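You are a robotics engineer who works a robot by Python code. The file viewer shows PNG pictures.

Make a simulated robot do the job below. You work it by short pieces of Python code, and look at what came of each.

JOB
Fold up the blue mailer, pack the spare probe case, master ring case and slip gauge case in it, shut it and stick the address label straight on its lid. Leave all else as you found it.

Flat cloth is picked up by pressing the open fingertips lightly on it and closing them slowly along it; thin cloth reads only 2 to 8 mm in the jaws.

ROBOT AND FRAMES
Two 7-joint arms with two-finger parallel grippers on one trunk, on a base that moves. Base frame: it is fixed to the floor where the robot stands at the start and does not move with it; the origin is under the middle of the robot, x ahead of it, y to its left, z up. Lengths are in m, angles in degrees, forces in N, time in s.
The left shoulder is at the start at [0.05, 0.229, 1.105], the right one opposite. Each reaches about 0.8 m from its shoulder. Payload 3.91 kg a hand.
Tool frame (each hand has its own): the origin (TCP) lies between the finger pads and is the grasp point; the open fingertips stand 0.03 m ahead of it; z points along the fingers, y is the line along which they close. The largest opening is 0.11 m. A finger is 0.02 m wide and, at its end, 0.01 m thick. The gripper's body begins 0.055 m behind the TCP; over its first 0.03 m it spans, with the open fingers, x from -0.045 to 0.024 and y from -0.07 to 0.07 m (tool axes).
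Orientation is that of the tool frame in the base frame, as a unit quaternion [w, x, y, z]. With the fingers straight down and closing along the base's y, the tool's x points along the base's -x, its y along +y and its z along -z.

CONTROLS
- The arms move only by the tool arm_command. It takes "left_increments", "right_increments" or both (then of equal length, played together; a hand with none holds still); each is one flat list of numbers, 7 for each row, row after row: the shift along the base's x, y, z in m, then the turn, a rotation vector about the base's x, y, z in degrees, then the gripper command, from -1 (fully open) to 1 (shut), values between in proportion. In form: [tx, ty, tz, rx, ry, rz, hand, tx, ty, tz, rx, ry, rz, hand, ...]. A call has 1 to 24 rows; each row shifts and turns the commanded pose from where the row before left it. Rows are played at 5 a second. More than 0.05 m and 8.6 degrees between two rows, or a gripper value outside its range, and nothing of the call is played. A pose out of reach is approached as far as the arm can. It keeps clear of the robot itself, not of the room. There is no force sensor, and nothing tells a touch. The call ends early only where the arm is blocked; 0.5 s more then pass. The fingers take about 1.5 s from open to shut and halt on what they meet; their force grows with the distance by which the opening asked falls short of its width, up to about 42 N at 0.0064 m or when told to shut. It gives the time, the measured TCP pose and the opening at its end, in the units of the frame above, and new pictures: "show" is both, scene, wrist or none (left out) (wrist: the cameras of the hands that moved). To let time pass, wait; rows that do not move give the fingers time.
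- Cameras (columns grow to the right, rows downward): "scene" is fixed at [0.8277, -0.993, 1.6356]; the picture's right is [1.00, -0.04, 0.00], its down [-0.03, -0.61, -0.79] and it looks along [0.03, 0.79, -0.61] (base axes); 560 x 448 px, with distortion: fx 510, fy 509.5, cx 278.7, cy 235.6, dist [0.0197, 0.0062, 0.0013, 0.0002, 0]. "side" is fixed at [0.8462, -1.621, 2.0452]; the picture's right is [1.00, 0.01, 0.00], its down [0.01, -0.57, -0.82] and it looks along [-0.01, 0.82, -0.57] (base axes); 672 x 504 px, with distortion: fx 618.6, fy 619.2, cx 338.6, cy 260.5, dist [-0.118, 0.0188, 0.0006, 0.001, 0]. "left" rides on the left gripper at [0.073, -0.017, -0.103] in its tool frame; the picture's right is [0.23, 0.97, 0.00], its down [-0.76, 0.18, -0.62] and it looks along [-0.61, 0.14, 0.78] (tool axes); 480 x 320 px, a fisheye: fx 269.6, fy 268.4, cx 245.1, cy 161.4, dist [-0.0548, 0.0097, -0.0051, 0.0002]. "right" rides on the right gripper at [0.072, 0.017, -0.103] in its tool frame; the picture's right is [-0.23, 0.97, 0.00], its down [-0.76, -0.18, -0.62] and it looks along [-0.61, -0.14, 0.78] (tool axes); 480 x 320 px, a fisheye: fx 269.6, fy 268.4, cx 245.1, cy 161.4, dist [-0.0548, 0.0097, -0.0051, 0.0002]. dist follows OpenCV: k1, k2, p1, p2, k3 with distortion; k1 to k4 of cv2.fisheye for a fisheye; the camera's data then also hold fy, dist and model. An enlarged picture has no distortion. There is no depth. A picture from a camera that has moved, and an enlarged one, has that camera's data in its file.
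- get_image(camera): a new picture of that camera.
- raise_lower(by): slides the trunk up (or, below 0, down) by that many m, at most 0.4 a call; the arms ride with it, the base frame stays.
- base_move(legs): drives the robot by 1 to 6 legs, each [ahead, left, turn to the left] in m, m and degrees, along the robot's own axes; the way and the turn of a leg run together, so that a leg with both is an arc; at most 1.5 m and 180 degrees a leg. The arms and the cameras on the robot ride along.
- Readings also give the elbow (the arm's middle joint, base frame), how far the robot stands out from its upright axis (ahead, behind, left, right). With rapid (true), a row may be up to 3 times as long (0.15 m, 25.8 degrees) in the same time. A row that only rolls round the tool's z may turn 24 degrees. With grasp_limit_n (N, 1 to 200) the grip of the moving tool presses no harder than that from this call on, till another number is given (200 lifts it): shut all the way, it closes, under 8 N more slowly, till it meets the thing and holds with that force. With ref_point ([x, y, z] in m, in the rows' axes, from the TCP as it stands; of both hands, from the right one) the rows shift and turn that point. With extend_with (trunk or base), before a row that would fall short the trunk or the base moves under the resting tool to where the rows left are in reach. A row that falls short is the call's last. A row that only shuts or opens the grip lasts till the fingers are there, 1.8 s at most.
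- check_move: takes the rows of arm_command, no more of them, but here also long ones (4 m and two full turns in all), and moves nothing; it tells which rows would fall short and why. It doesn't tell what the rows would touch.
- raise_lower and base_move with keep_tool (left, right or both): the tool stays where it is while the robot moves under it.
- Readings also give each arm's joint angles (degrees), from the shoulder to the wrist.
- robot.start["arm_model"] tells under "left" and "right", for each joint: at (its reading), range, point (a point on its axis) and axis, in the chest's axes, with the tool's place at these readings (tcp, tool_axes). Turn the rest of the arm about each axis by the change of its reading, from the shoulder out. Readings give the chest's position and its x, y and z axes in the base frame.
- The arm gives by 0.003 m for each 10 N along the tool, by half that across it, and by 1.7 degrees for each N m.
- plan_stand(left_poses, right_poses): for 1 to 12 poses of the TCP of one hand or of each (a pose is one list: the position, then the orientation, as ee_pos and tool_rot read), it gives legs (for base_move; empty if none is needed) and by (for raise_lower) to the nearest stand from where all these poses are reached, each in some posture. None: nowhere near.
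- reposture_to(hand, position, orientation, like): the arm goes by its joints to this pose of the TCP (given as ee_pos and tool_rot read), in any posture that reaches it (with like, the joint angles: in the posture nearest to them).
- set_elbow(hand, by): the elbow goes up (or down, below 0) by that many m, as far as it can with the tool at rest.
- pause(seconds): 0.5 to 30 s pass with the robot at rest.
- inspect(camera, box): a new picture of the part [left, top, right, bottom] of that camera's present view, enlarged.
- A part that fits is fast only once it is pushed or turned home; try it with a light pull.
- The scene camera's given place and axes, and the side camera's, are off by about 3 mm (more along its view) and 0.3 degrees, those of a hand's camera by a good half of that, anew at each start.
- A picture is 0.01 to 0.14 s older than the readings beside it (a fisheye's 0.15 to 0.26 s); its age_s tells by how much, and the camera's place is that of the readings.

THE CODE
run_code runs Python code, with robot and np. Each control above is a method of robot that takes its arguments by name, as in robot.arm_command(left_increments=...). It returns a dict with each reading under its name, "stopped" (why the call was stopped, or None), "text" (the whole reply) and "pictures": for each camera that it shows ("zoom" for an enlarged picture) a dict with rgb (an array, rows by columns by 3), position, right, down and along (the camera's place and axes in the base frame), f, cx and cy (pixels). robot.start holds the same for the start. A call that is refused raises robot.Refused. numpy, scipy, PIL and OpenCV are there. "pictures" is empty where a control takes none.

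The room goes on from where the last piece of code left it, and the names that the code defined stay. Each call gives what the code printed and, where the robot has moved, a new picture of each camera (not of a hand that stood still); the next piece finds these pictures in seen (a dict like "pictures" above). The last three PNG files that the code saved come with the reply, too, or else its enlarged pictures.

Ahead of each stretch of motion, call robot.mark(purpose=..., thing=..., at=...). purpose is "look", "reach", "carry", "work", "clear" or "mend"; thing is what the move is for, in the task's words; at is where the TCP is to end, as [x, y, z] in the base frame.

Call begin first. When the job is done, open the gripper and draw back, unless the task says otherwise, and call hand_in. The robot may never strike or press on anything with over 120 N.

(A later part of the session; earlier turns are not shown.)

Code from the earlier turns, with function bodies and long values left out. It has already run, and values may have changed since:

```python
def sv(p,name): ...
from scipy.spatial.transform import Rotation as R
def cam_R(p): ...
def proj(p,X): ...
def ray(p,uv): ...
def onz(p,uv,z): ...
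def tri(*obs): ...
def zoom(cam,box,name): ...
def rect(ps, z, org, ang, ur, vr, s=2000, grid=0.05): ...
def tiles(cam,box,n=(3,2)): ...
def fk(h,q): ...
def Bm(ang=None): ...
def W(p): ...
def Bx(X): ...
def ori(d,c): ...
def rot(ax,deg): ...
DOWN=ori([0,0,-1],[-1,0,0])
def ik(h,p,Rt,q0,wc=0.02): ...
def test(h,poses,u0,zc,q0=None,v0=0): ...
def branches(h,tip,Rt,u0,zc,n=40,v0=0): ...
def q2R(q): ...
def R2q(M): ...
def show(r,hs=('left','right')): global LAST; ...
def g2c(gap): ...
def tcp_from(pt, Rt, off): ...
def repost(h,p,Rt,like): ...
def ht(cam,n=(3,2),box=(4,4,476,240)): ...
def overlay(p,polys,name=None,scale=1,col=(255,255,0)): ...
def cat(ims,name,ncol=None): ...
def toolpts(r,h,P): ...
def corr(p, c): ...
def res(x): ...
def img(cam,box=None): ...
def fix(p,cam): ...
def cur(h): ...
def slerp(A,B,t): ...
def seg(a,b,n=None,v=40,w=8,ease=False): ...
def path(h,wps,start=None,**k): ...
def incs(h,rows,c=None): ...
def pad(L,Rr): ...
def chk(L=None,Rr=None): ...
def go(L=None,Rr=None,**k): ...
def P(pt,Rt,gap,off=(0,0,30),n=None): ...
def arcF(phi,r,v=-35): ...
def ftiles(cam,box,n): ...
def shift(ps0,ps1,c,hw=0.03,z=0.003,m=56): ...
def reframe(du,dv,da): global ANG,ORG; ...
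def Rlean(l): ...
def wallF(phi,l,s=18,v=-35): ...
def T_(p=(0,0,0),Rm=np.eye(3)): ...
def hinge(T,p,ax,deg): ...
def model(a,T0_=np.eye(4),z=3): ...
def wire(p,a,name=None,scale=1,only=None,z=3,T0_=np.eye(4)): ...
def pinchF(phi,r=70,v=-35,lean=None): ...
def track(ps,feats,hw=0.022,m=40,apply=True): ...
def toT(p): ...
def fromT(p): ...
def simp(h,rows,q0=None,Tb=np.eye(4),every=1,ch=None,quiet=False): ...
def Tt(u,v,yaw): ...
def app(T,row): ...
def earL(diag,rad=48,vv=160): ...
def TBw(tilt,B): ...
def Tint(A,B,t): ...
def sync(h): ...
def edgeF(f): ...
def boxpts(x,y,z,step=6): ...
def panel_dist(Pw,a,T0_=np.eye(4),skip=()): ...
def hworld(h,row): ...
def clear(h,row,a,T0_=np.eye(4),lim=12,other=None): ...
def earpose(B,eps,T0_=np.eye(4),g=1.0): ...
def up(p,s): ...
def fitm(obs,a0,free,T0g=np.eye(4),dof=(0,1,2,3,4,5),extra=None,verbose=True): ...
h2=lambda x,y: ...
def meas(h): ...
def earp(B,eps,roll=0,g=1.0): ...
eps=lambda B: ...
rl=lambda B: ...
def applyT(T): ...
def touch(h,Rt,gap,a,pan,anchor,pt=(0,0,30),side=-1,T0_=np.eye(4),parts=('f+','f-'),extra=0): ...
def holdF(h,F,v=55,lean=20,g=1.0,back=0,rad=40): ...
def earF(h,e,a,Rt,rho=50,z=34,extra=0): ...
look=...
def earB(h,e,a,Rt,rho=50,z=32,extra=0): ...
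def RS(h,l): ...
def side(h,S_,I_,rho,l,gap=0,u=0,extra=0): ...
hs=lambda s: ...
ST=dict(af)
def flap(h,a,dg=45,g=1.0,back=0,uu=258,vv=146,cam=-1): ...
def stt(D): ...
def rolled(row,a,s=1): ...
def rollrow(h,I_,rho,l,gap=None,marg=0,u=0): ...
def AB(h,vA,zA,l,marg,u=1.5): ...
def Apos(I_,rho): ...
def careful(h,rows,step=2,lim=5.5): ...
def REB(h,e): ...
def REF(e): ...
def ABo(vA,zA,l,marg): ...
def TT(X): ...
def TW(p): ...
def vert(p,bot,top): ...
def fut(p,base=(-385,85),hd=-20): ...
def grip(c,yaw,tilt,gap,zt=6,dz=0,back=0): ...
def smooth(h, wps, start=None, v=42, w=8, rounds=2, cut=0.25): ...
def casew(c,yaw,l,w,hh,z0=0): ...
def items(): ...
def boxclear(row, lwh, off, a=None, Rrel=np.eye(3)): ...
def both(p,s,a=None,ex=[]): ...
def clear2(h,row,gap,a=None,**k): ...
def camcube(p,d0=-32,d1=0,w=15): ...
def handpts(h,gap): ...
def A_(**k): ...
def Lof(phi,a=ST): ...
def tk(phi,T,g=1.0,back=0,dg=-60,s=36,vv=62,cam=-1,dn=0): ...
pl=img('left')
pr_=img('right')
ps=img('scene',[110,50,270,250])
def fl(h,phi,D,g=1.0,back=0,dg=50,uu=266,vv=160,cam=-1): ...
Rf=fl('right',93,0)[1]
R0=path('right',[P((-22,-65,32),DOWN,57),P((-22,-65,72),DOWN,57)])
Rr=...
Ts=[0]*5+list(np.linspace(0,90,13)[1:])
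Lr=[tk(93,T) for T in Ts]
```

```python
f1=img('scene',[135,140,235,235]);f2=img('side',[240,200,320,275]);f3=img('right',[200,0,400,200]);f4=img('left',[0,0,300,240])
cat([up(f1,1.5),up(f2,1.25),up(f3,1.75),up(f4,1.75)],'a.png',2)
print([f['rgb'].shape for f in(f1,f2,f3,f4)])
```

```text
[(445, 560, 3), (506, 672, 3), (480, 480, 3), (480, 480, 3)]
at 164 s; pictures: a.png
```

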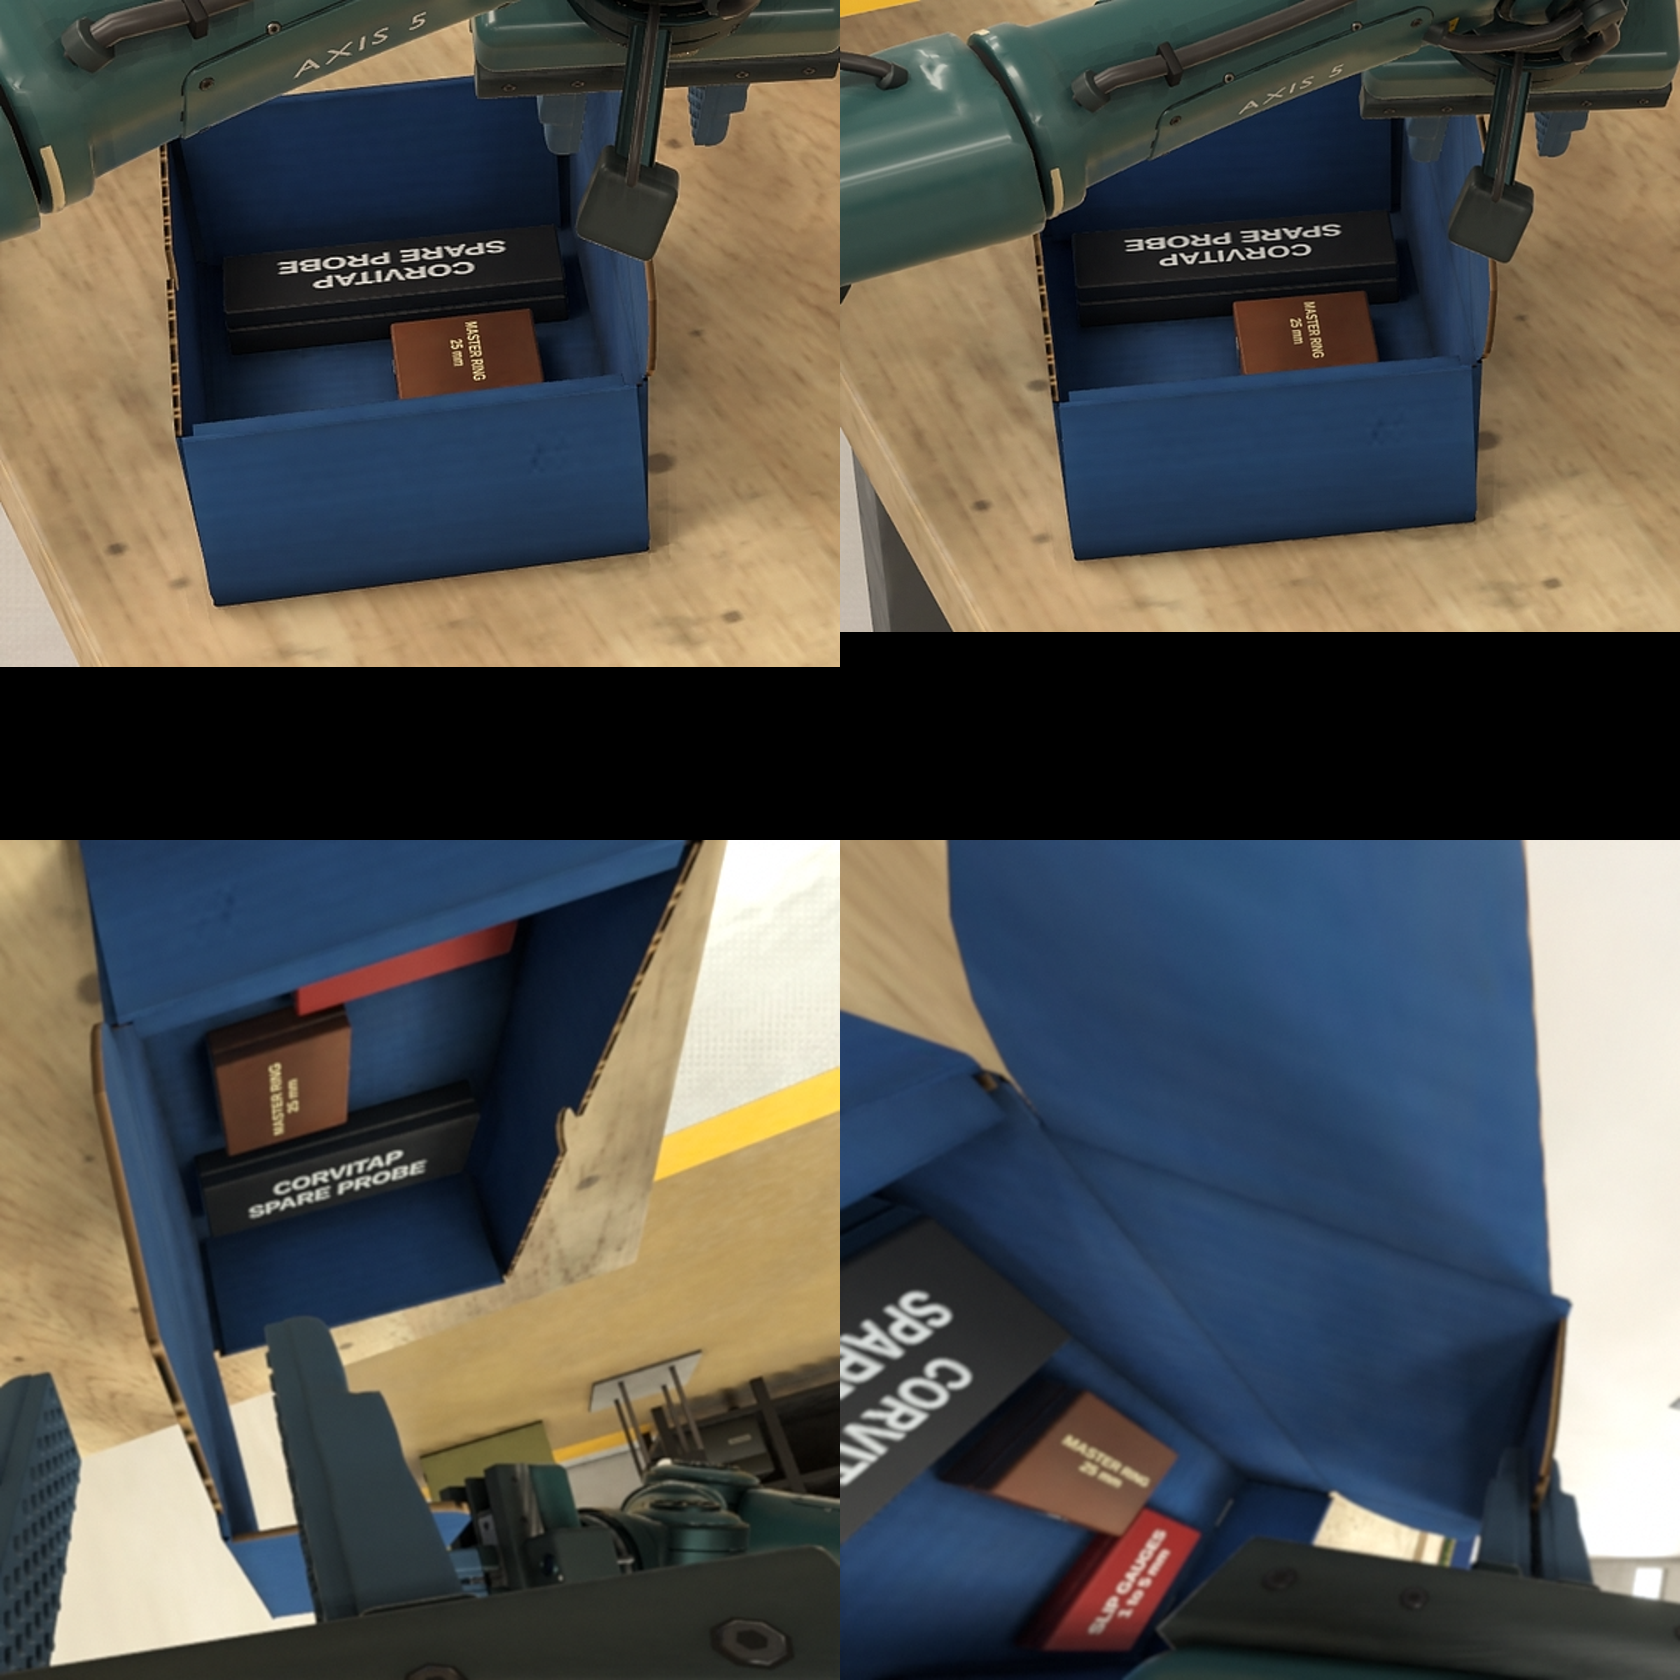

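```python
def px(q,o,k): return (np.array(q,float)-o)/k
obs=[(f1,'base',(-83,-127,1),px((215,606),(0,0),1.5)),(f1,'base',(83,-127,1),px((649,550),(0,0),1.5)),
(f1,'base',(-83,-127,78.5),px((181,437),(0,0),1.5)),(f1,'base',(83,-127,78.5),px((639,386),(0,0),1.5)),
(f2,'base',(-83,-127,1),px((1076,560),(840,0),1.25)),(f2,'base',(83,-127,1),px((1476,520),(840,0),1.25)),
(f2,'base',(-83,-127,78.5),px((1059,404),(840,0),1.25)),(f2,'base',(83,-127,78.5),px((1471,365),(840,0),1.25)),
(f3,'base',(-79,119,79),px((503,1279),(0,840),1.75)),(f3,'base',(79,119,79),px((222,1354),(0,840),1.75)),(f3,'base',(83,-127,78.5),px((112,1024),(0,840),1.75)),
(f3,'L',(316,-113,1.5),px((228,1538),(0,840),1.75)),(f3,'L',(316,113,1.5),px((272,1617),(0,840),1.75)),
(f4,'L',(316,115,1.5),px((1567,1303),(840,840),1.75)),(f4,'base',(83,127,78.5),px((975,1068),(840,840),1.75)),(f4,'L',(157,-115,3),px((1332,1492),(840,840),1.75)),
(f3,'F',(-156.7,-124,1.5),px((700,842),(0,840),1.75)),(f1,'F',(-156.7,-124,1.5),px((178,435),(0,0),1.5)),(f1,'B',(157,-124,0),px((648,383),(0,0),1.5))]
T,a=fitm(obs,ST,['L','F','B'],dof=(0,1,5))
T2,a2=fitm(obs,ST,['L','F','B'])
```

```text
pos [9.3 1.3 0. ] rot [0.   0.   0.01] {'F': 87.5, 'B': 86.5, 'L': 3.8, 'EBl': 90.0, 'EFr': 90.0, 'EBr': 90.0, 'Dr': 0.0, 'Dl': -0.9, 'Sr': 90.0, 'Ir': 180.0, 'EFl': 90.0, 'Sl': 90.0, 'Il': 180.0, 'T': 90.0} res [0.5 1.1 1.  1.3 1.1 0.9 0.4 0.4 3.4 0.8 2.7 0.4 0.5 3.2 0.9 3.8 0.6 1.3
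 0.6]
pos [9.2 0.6 0.4] rot [-0.05  0.06  0.04] {'F': 87.6, 'B': 86.5, 'L': 3.9, 'EBl': 90.0, 'EFr': 90.0, 'EBr': 90.0, 'Dr': 0.0, 'Dl': -0.9, 'Sr': 90.0, 'Ir': 180.0, 'EFl': 90.0, 'Sl': 90.0, 'Il': 180.0, 'T': 90.0} res [0.5 1.1 1.  1.3 1.1 0.9 0.6 0.5 3.1 0.9 2.6 0.7 0.3 3.3 1.4 3.2 0.7 1.2
 0.8]
at 164 s; pictures: none, as the robot has not moved
```

```python
applyT(T);ST.update(F=87,B=86.5,L=3.8,T=87)
c=cur('left');t0=tk(89.7,87);off=c[0]-t0[0];print(off,np.degrees(R.from_matrix(c[1]@t0[1].T).as_rotvec()))
Lr=[];AA=[]
for ph,Tt_,g in[(90.4,79,0),(91.1,71,0),(91.8,63,14),(92.5,55,26),(93.2,48,34)]:
    x=tk(ph,Tt_,g2c(g));Lr.append((x[0]+off,x[1],x[2]));AA.append(A_(L=Lof(ph),T=Tt_))
ST.update(L=0,T=44)
n0=len(Lr)
x=tk(93.5,44,g2c(36),back=62)
Lr+=smooth('left',[x,(fl('left',93.5,0,back=75)[0]+[-25,0,8],slerp(x[1],fl('left',93.5,0)[1],0.8),g2c(36)),fl('left',93.5,0,g2c(36),back=52)],start=Lr[-1],v=34)
for i,row in enumerate(Lr): print(i,np.round(row[0]),clear('left',row,AA[i] if i<n0 else ST,lim=25))
simp('left',Lr,every=3)
rc=chk(Lr,None)
```

```text
[-0.78742748 -1.27053759  0.14565794] [ 2.75609644e-05  2.99999999e-01 -1.05274889e-02]
0 [ 26.  76. 248.] ['f+-T 0', 'f--T 0']
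1 [ 30.  76. 257.] ['f+-T 0', 'f--T 0']
2 [ 36.  76. 266.] ['f+-T 5', 'f--T 6']
3 [ 43.  76. 273.] ['f+-T 11', 'f--T 12']
4 [ 51.  76. 280.] ['f+-T 15', 'f--T 16']
5 [ 36.  91. 301.] ['f+-T 14', 'f--T 18']
6 [ 31. 115. 312.] ['f+-T 16', 'f--T 20']
7 [ 36. 141. 308.] ['f+-T 21']
8 [ 45. 165. 300.] []
9 [ 56. 187. 290.] []
10 [ 67. 207. 279.] []
11 [ 79. 219. 267.] []
12 [ 97. 213. 248.] []
  0 e 0 0 [ 53.  48. -61. 125.  10. -44. -25.] elbow [-263.  436.  219.]
  3 e 0 0 [ 71.  45. -61. 115.  54. -59. -36.] elbow [-221.  421.  276.]
  6 e 0 0 [ 79.  48. -56. 109.  79. -70. -42.] elbow [-225.  433.  308.]
  9 e 0 0 [ 79.  48. -56.  87. 100. -82. -57.] elbow [-227.  435.  311.]
  12 e 0 0 [ 84.  36. -63.  52. 111. -96. -68.] elbow [-183.  381.  322.]
check 13 rows: every row is in reach
at 164 s; pictures: scene, side
```

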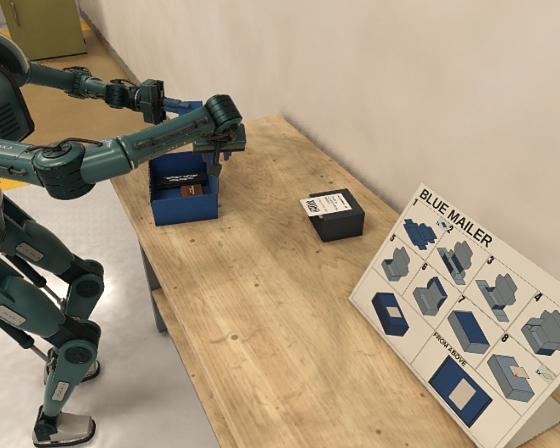

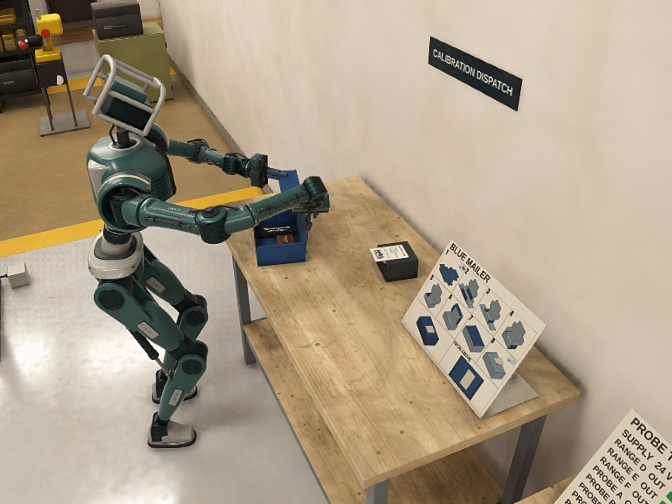

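```python
robot.mark(purpose='reach',thing='left dust flap of the blue mailer',at=[float(x) for x in W(fl('left',93.5,0)[0])])
r=go(Lr,None)
look(ST,sb=(110,60,280,240),db=(210,130,360,280))
```

```text
Traceback (most recent call last):
  File "code113", line 3, in <module>
    r=go(Lr,None)
  File "code16", line 35, in go
    r=robot.arm_command(show='none',**kw,**k)
Refused: row 2 steps farther than a row can; nothing moved
at 164 s; pictures: scene, side
```

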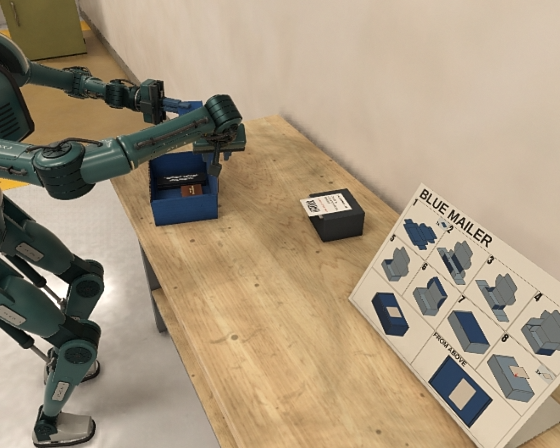

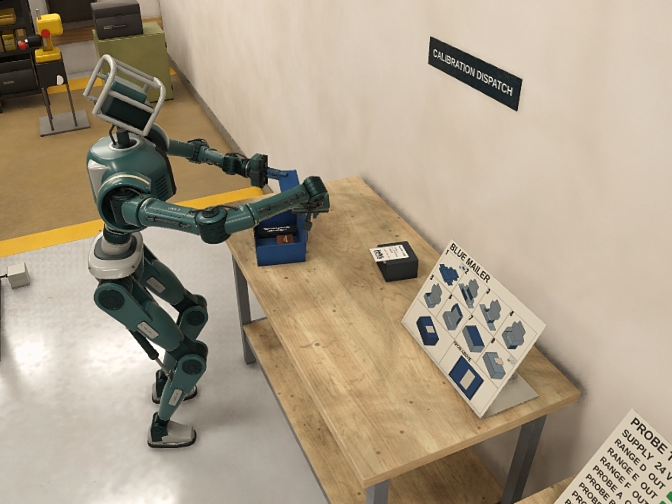

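```python
Lr=[]
for ph,Tt_,g in[(90.4,79.5,0),(91.1,72,0),(91.8,64.5,14),(92.5,57,26),(93.2,49.5,34)]:
    x=tk(ph,Tt_,g2c(g));Lr.append((x[0]+off,x[1],x[2]))
x=tk(93.5,44,g2c(36),back=62)
Lr+=smooth('left',[x,(fl('left',93.5,0,back=75)[0]+[-25,0,8],slerp(x[1],fl('left',93.5,0)[1],0.8),g2c(36)),fl('left',93.5,0,g2c(36),back=52)],start=Lr[-1],v=34)
r=go(Lr,None)
look(ST,sb=(110,60,280,240),db=(210,130,360,280))
```

```text
t 167.5 stopped None
  l tcp [ 95.9 213.9 247.1] tip [ 94.4 194.6 224.2] z [-0.05 -0.64 -0.76] x [-0.03  0.77 -0.64] gap 36.1 [ 82.  35. -58.  52. 108. -98. -68.]
  r tcp [  86.2 -214.4  249.7] tip [  85.1 -195.1  226.7] z [-0.04  0.64 -0.77] x [-0.04 -0.77 -0.64] gap 36.7 [ 93.  39. -85.  59. 126. -85. -68.]
   err left [-0.9  1.2 -1.1] [-0.1 -0.1 -0.5]
at 167 s; pictures: scene, left, side, a.png
```

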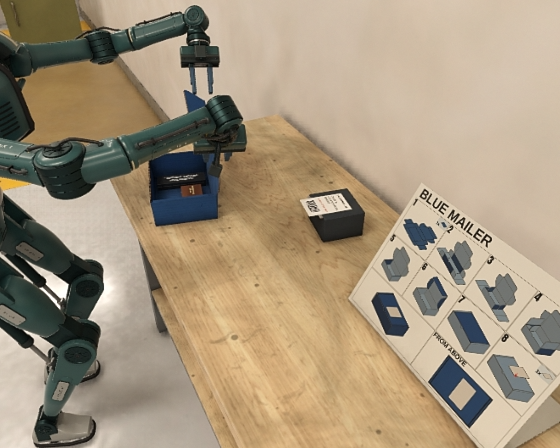

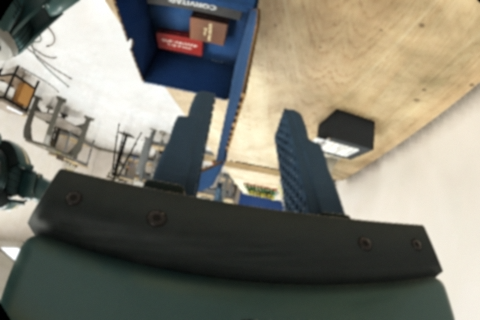

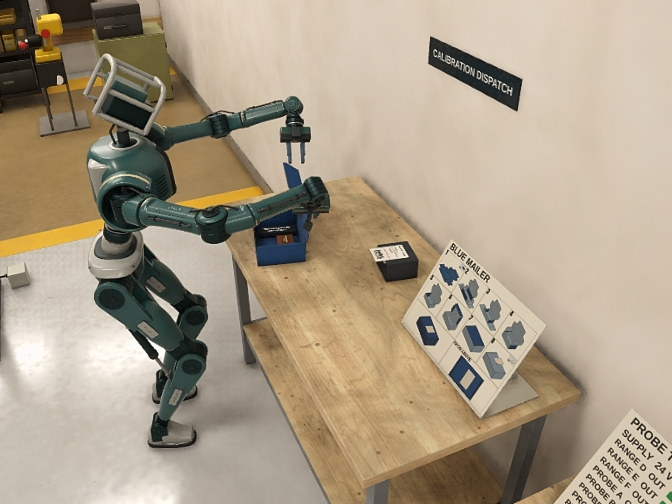

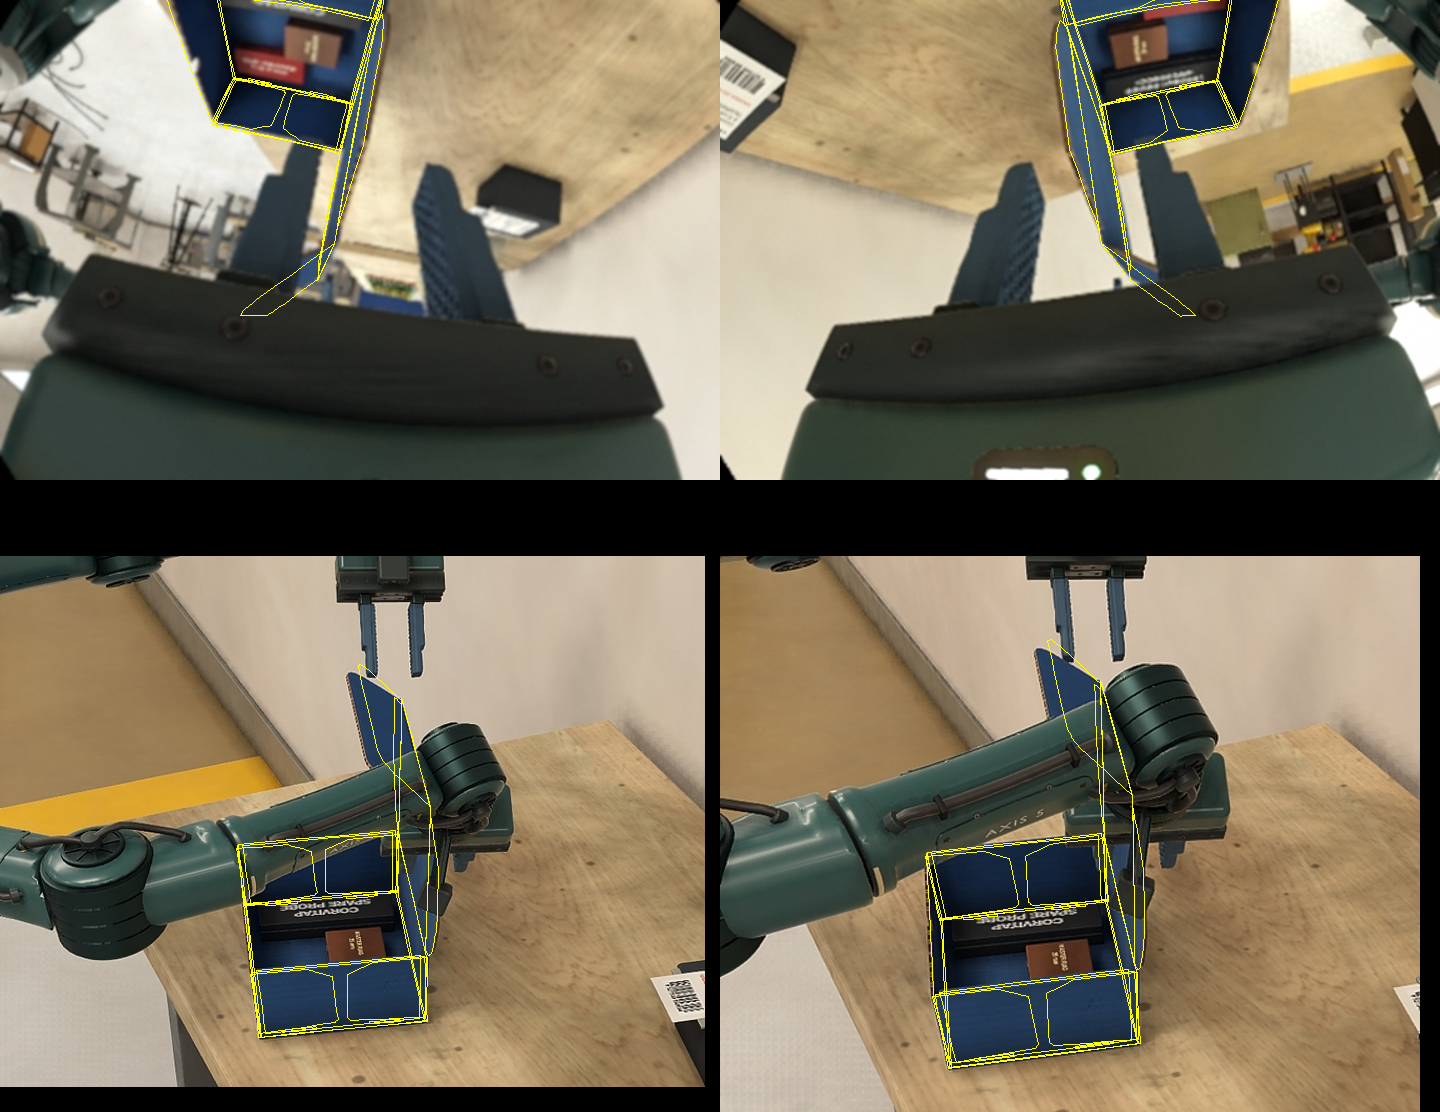

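```python
f1=img('scene',[170,75,240,135]);f2=img('side',[270,145,330,195]);f3=img('right',[190,10,340,220]);f4=img('left',[130,10,290,220])
a=A_(T=57)
cat([wire(f1,a,scale=1.5,z=1.5),wire(f2,a,scale=1.25,z=1.5),wire(f3,a,scale=1.75,z=1.5,only=['L','T','Dl','Dr','B']),wire(f4,a,scale=1.75,z=1.5,only=['L','T','Dl','Dr','B'])],'a.png',2)
for dg in(50,45,40):
    for p,D in [(93.5,0),(93.5,50),(93.5,80),(93.5,100),(48,100)]:
        print(dg,p,D,[c for c in clear('left',fl('left',p,D,dg=dg),A_(L=Lof(p),Dl=D,Dr=D,T=57),lim=35) if '-Dl' not in c or c[0]!='f'])
```

```text
50 93.5 0 []
50 93.5 50 []
50 93.5 80 ['body-T 26']
50 93.5 100 ['f+-T 34', 'f--L 33', 'f--T 30', 'body-T 9']
50 48 100 ['f+-T 34', 'f--L 33', 'f--T 30', 'body-T 9']
45 93.5 0 []
45 93.5 50 []
45 93.5 80 ['body-T 34']
45 93.5 100 ['f--L 34', 'body-T 16']
45 48 100 ['f--L 34', 'body-F 34', 'body-T 16', 'cam-table 34']
40 93.5 0 []
40 93.5 50 []
40 93.5 80 []
40 93.5 100 ['f--L 34', 'body-T 24']
40 48 100 ['f--L 34', 'body-F 27', 'body-T 24', 'body-EFl 30', 'body-Sl 30', 'body-Il 32', 'cam-table 21']
at 167 s; pictures: a.png
```

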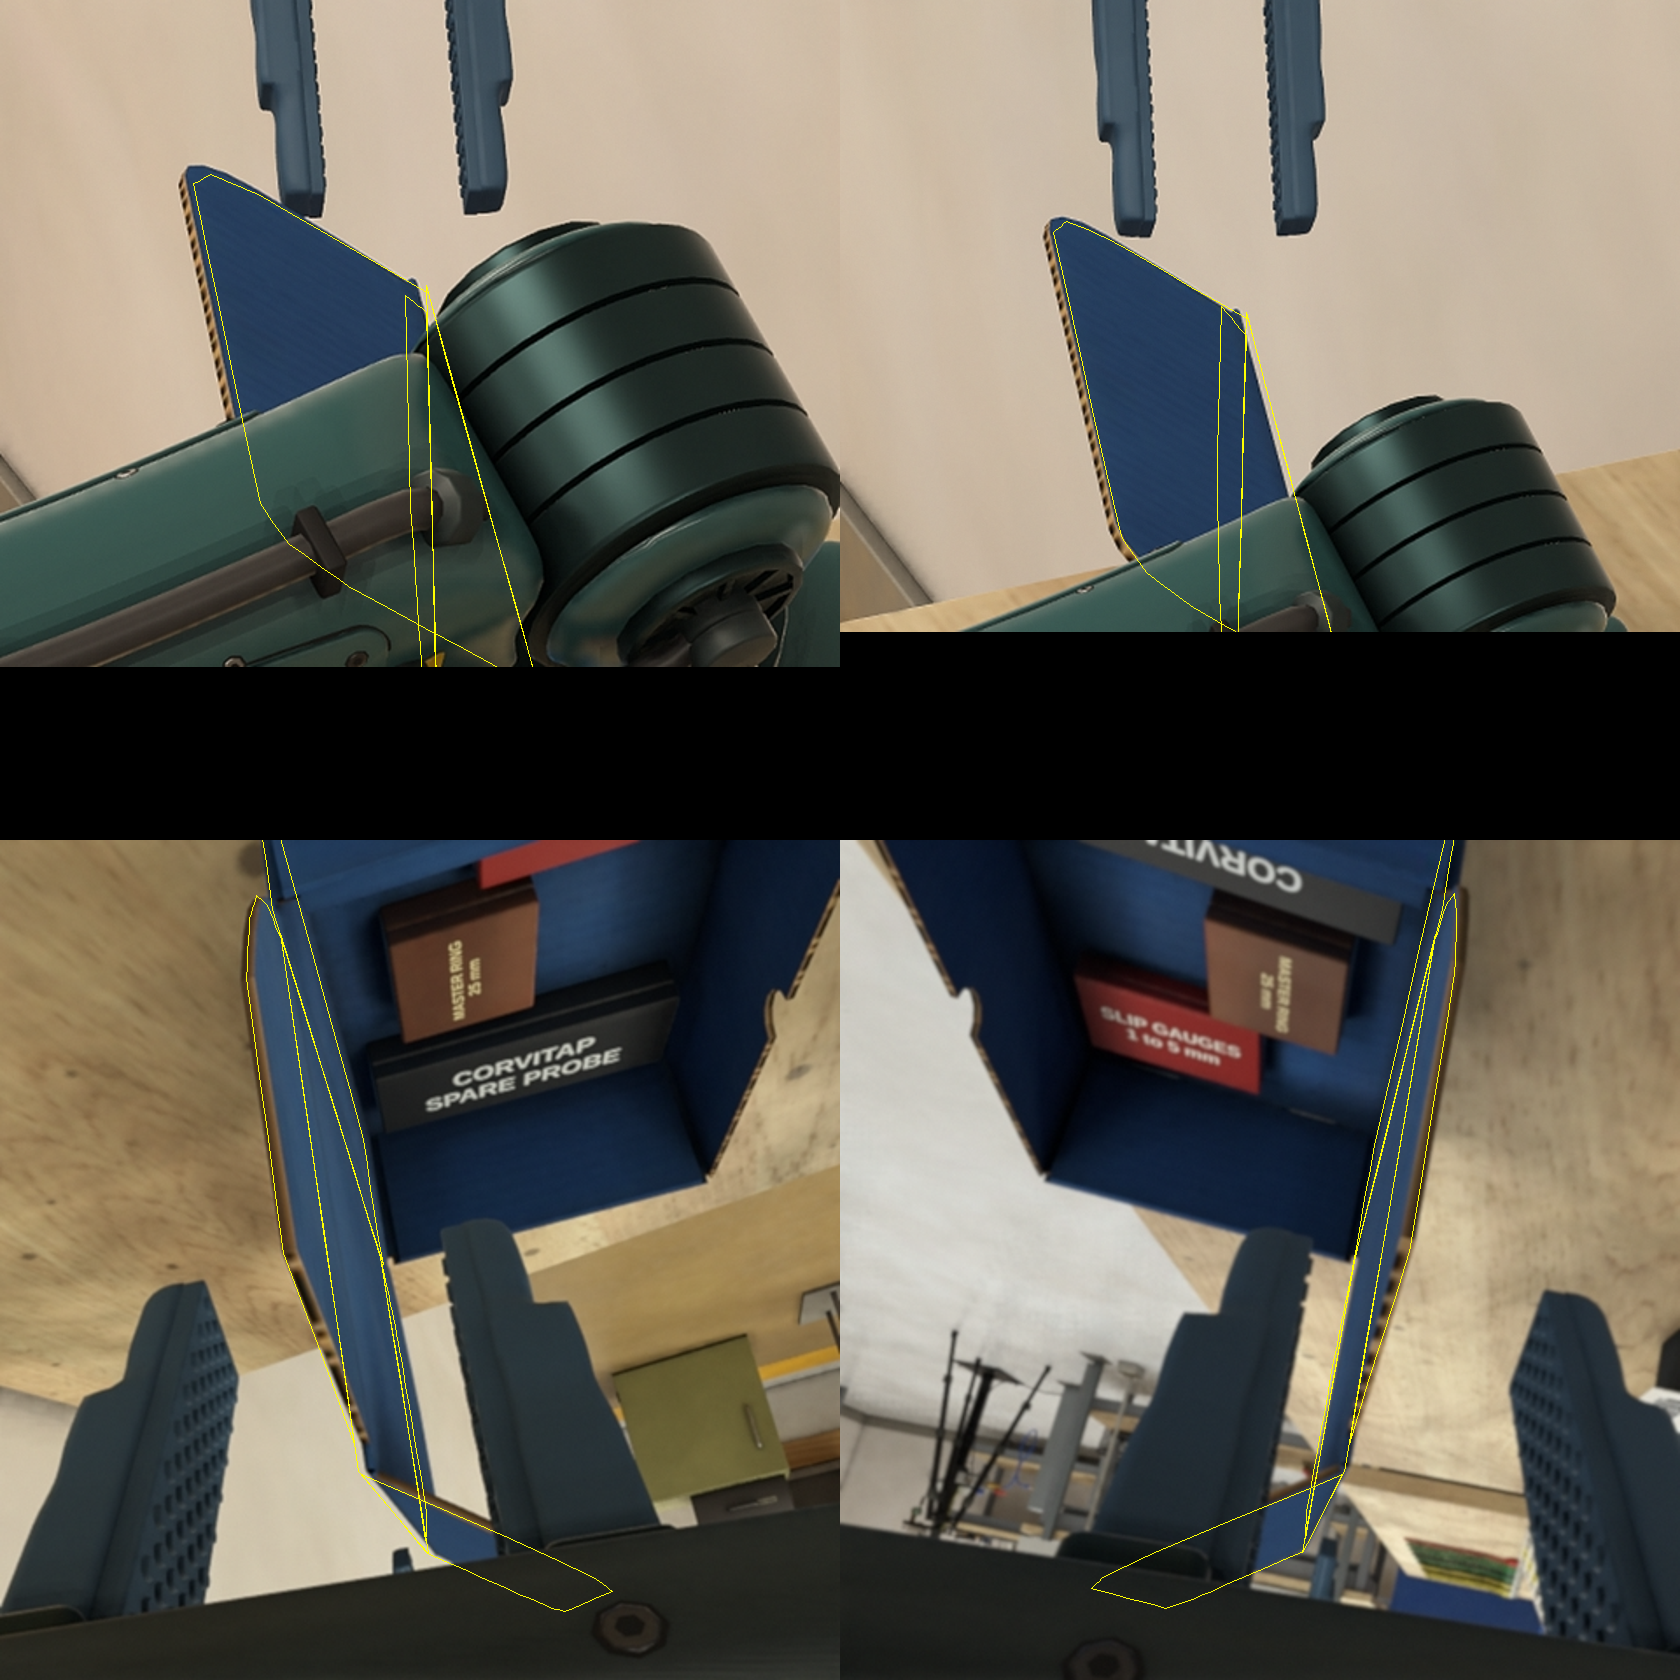

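```python
ST.update(L=0.8,T=56,Dr=0,Dl=0);PH=180-ST['B']-ST['L']
def fl(h,phi,D,g=1.0,back=0,dg=47,uu=266,vv=159,cam=-1): return flap(h,A_(L=Lof(phi),Dl=D,Dr=D),dg=dg,g=g,back=back,uu=uu,vv=vv,cam=cam)
rows={h:[fl(h,PH,0,g2c(32),back=32),fl(h,PH,0,g2c(26),back=12),fl(h,PH,0,g2c(20),back=0),fl(h,PH,0,g2c(20),back=0),fl(h,PH,0,1.0)] for h in('left','right')}
for h in rows: print([np.round(x[0]) for x in rows[h]],cur(h)[0])
fold=[(PH,D) for D in np.linspace(0,99,14)[1:]]
low=[(p,99) for p in np.linspace(PH,48,8)[1:]]
rc=chk(rows['left']+[fl('left',*x) for x in fold+low],rows['right']+[fl('right',*x) for x in fold+low])
robot.mark(purpose='reach',thing='both dust flaps of the blue mailer',at=[float(x) for x in W(rows['right'][-1][0])])
if 'every row' in rc['text']:
    r=go(rows['left'],rows['right'])
    look(ST,sb=(110,60,280,240),db=(210,130,360,280))
```

```text
[array([ 94., 201., 231.]), array([ 93., 188., 216.]), array([ 92., 179., 207.]), array([ 92., 179., 207.]), array([ 92., 179., 207.])] [ 96.78604918 212.70858399 248.15472385]
[array([  94., -201.,  231.]), array([  93., -188.,  216.]), array([  92., -179.,  207.]), array([  92., -179.,  207.]), array([  92., -179.,  207.])] [  85.27836017 -213.99061265  248.27698093]
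check 25 rows: every row is in reach
t 169.3 stopped None
  l tcp [ 92.5 180.2 207.1] tip [ 91.6 159.9 185.1] z [-0.03 -0.68 -0.73] x [-0.03  0.73 -0.68] gap 1.9 [ 76.  36. -60.  59. 110. -89. -67.]
  r tcp [  93.2 -179.7  207.2] tip [  92.1 -159.2  185.3] z [-0.04  0.68 -0.73] x [-0.03 -0.73 -0.68] gap 2.2 [ 89.  36. -87.  59. 130. -78. -70.]
   err left [ 0.   0.8 -0.4] [ 0.2 -0.2 -0. ]
   err right [ 0.8 -0.2 -0.3] [-0.   0.   0.2]
at 169 s; pictures: scene, right, left, side, a.png
```

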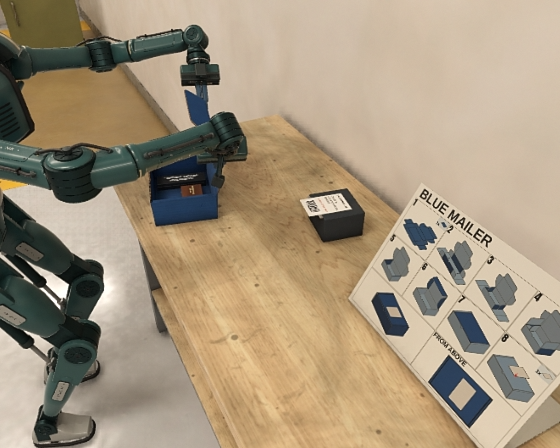

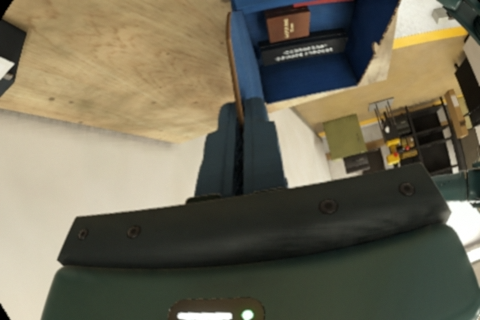

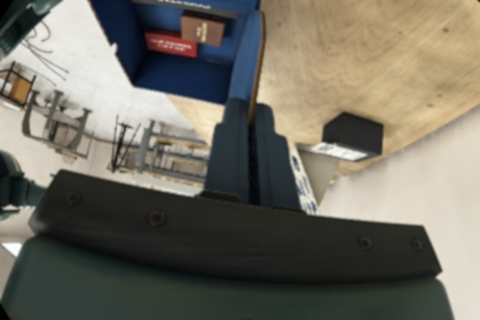

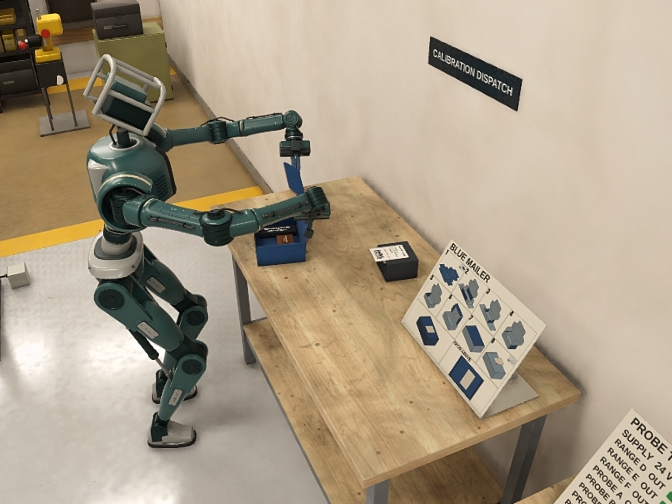

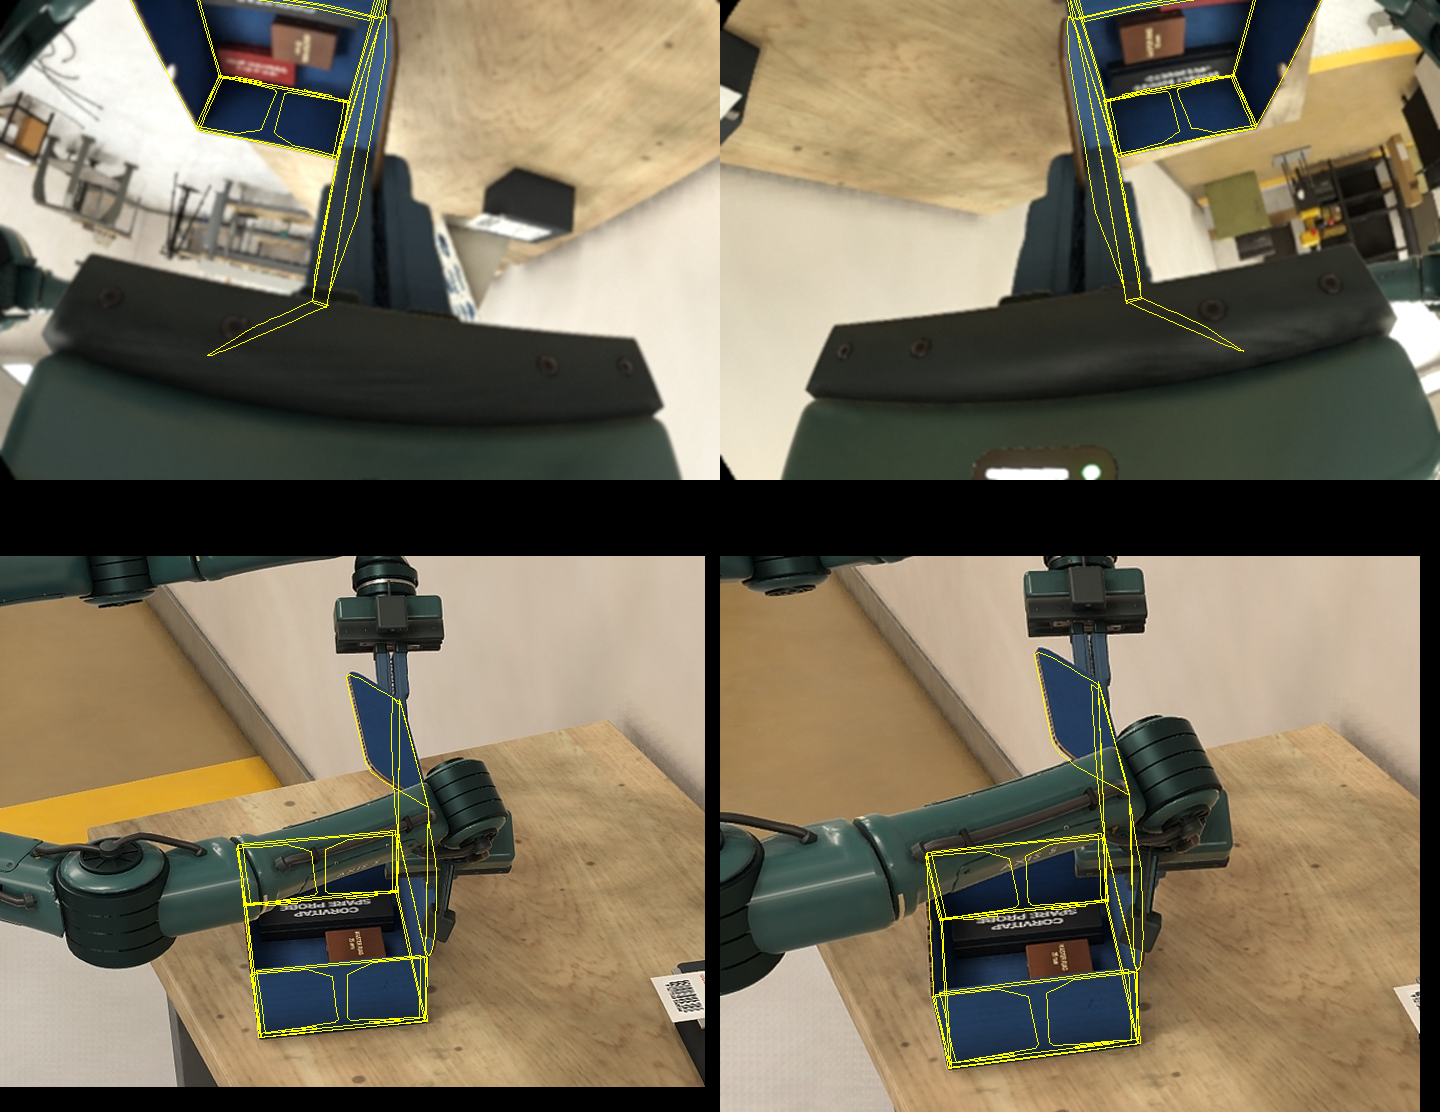

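```python
Lr=[fl('left',*x) for x in fold];Rr=[fl('right',*x) for x in fold]
print(clear('left',Lr[-1],A_(Dl=99,Dr=99),lim=20,other=Rr[-1]))
robot.mark(purpose='work',thing='both dust flaps of the blue mailer',at=[float(x) for x in W(Rr[-1][0])])
r=go(Lr,Rr)
ST.update(Dl=99,Dr=99)
look(ST,sb=(110,60,280,240),db=(210,130,360,280))
```

```text
['f+-Dl 0', 'f--Dl 0', 'body-T 15', 'hands 41']
t 172.3 stopped None
  l tcp [ 28.4 104.5 211. ] tip [ 47.5 107.6 188.1] z [ 0.64  0.1  -0.76] x [-0.76 -0.11 -0.65] gap 1.9 [ 77.  32. -72. 112.  43. -98.  77.]
  r tcp [  30.4 -105.7  211.4] tip [  49.7 -108.8  188.7] z [ 0.64 -0.11 -0.76] x [-0.75  0.11 -0.65] gap 2.2 [ 105.   28. -105.  109.   59.  -80.   95.]
   err left [-0.5 -0.4  0.5] [-0.   0.  -0.4]
   err right [ 1.5 -0.7  0.9] [-0.  -0.4  0.1]
at 172 s; pictures: scene, right, left, side, a.png
```

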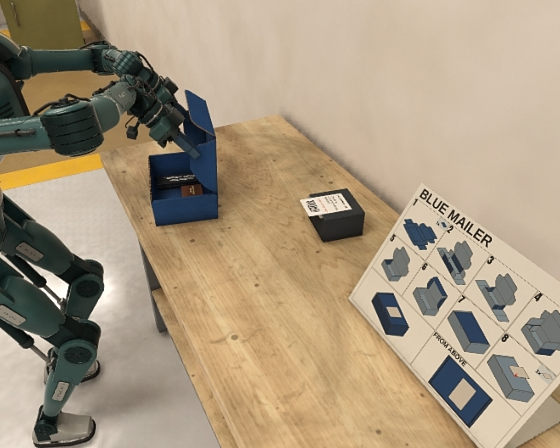

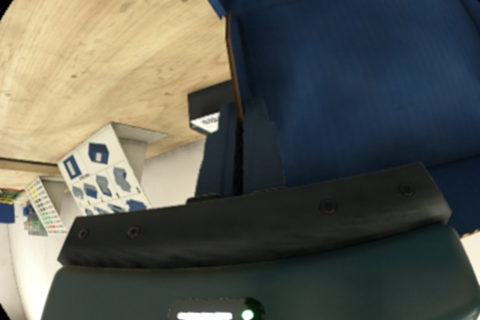

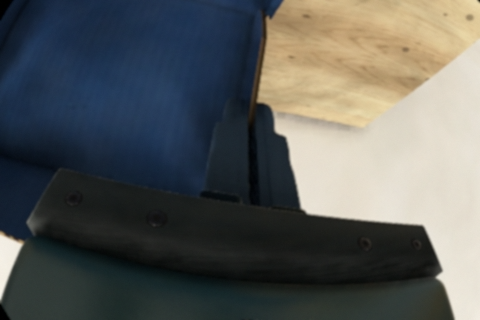

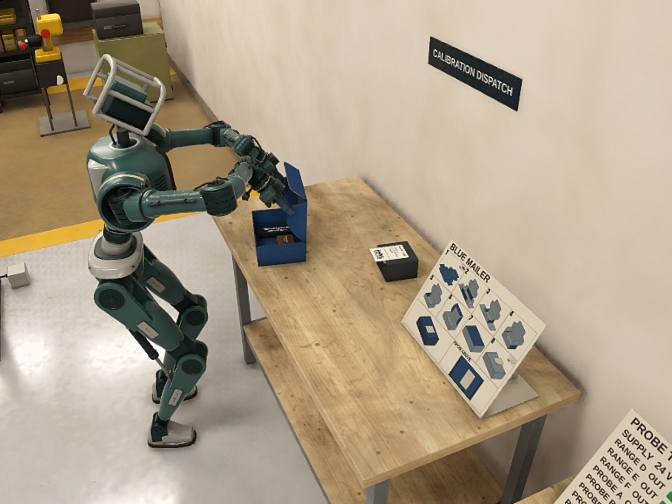

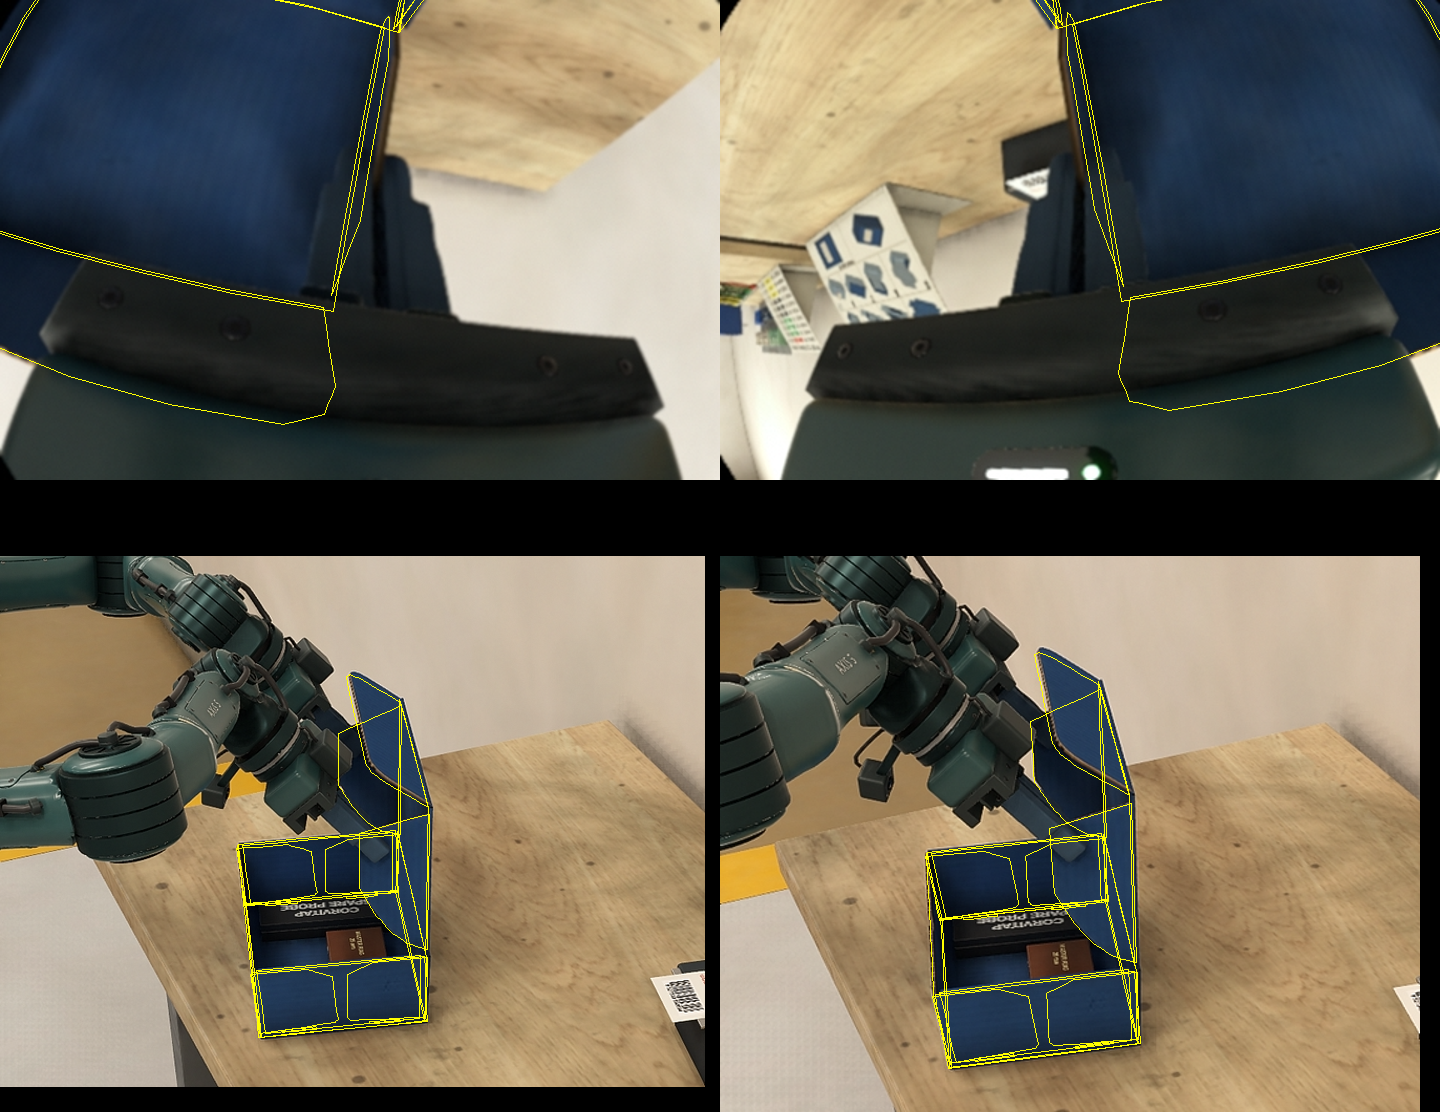

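```python
robot.mark(purpose='work',thing='lid of the blue mailer',at=[float(x) for x in W(fl('right',48,99)[0])])
st1=[(p,99) for p in np.linspace(PH,64,5)[1:]]
r=go([fl('left',*x) for x in st1],[fl('right',*x) for x in st1])
ST.update(L=Lof(64))
f1=img('scene',[135,120,235,235]);f2=img('side',[240,185,320,275]);f3=img('right');f4=img('left')
on=['L','T','Dl','Dr','B','F','Sr','Sl']
cat([wire(f1,ST,scale=1.5,z=1.5,only=on),up(f2,1.25),up(f3,1.75),up(f4,1.75)],'a.png',2)
```

```text
t 173.6 stopped None
  l tcp [-29.3 105.  167.2] tip [ -1.5 108.2 156.4] z [ 0.93  0.1  -0.36] x [-0.35 -0.11 -0.93] gap 1.9 [ 67.  37. -91. 130.  -2. -99.  97.]
  r tcp [ -27.3 -106.2  167.9] tip [   0.5 -109.3  157.2] z [ 0.93 -0.1  -0.36] x [-0.34  0.11 -0.93] gap 2.2 [  97.   24. -120.  127.   15.  -98.  125.]
   err left [-1.   0.1  0.8] [ 0.2 -0.1 -0.2]
   err right [ 1.  -1.3  1.5] [-0.1 -0.4  0.3]
at 174 s; pictures: scene, right, left, side, a.png
```

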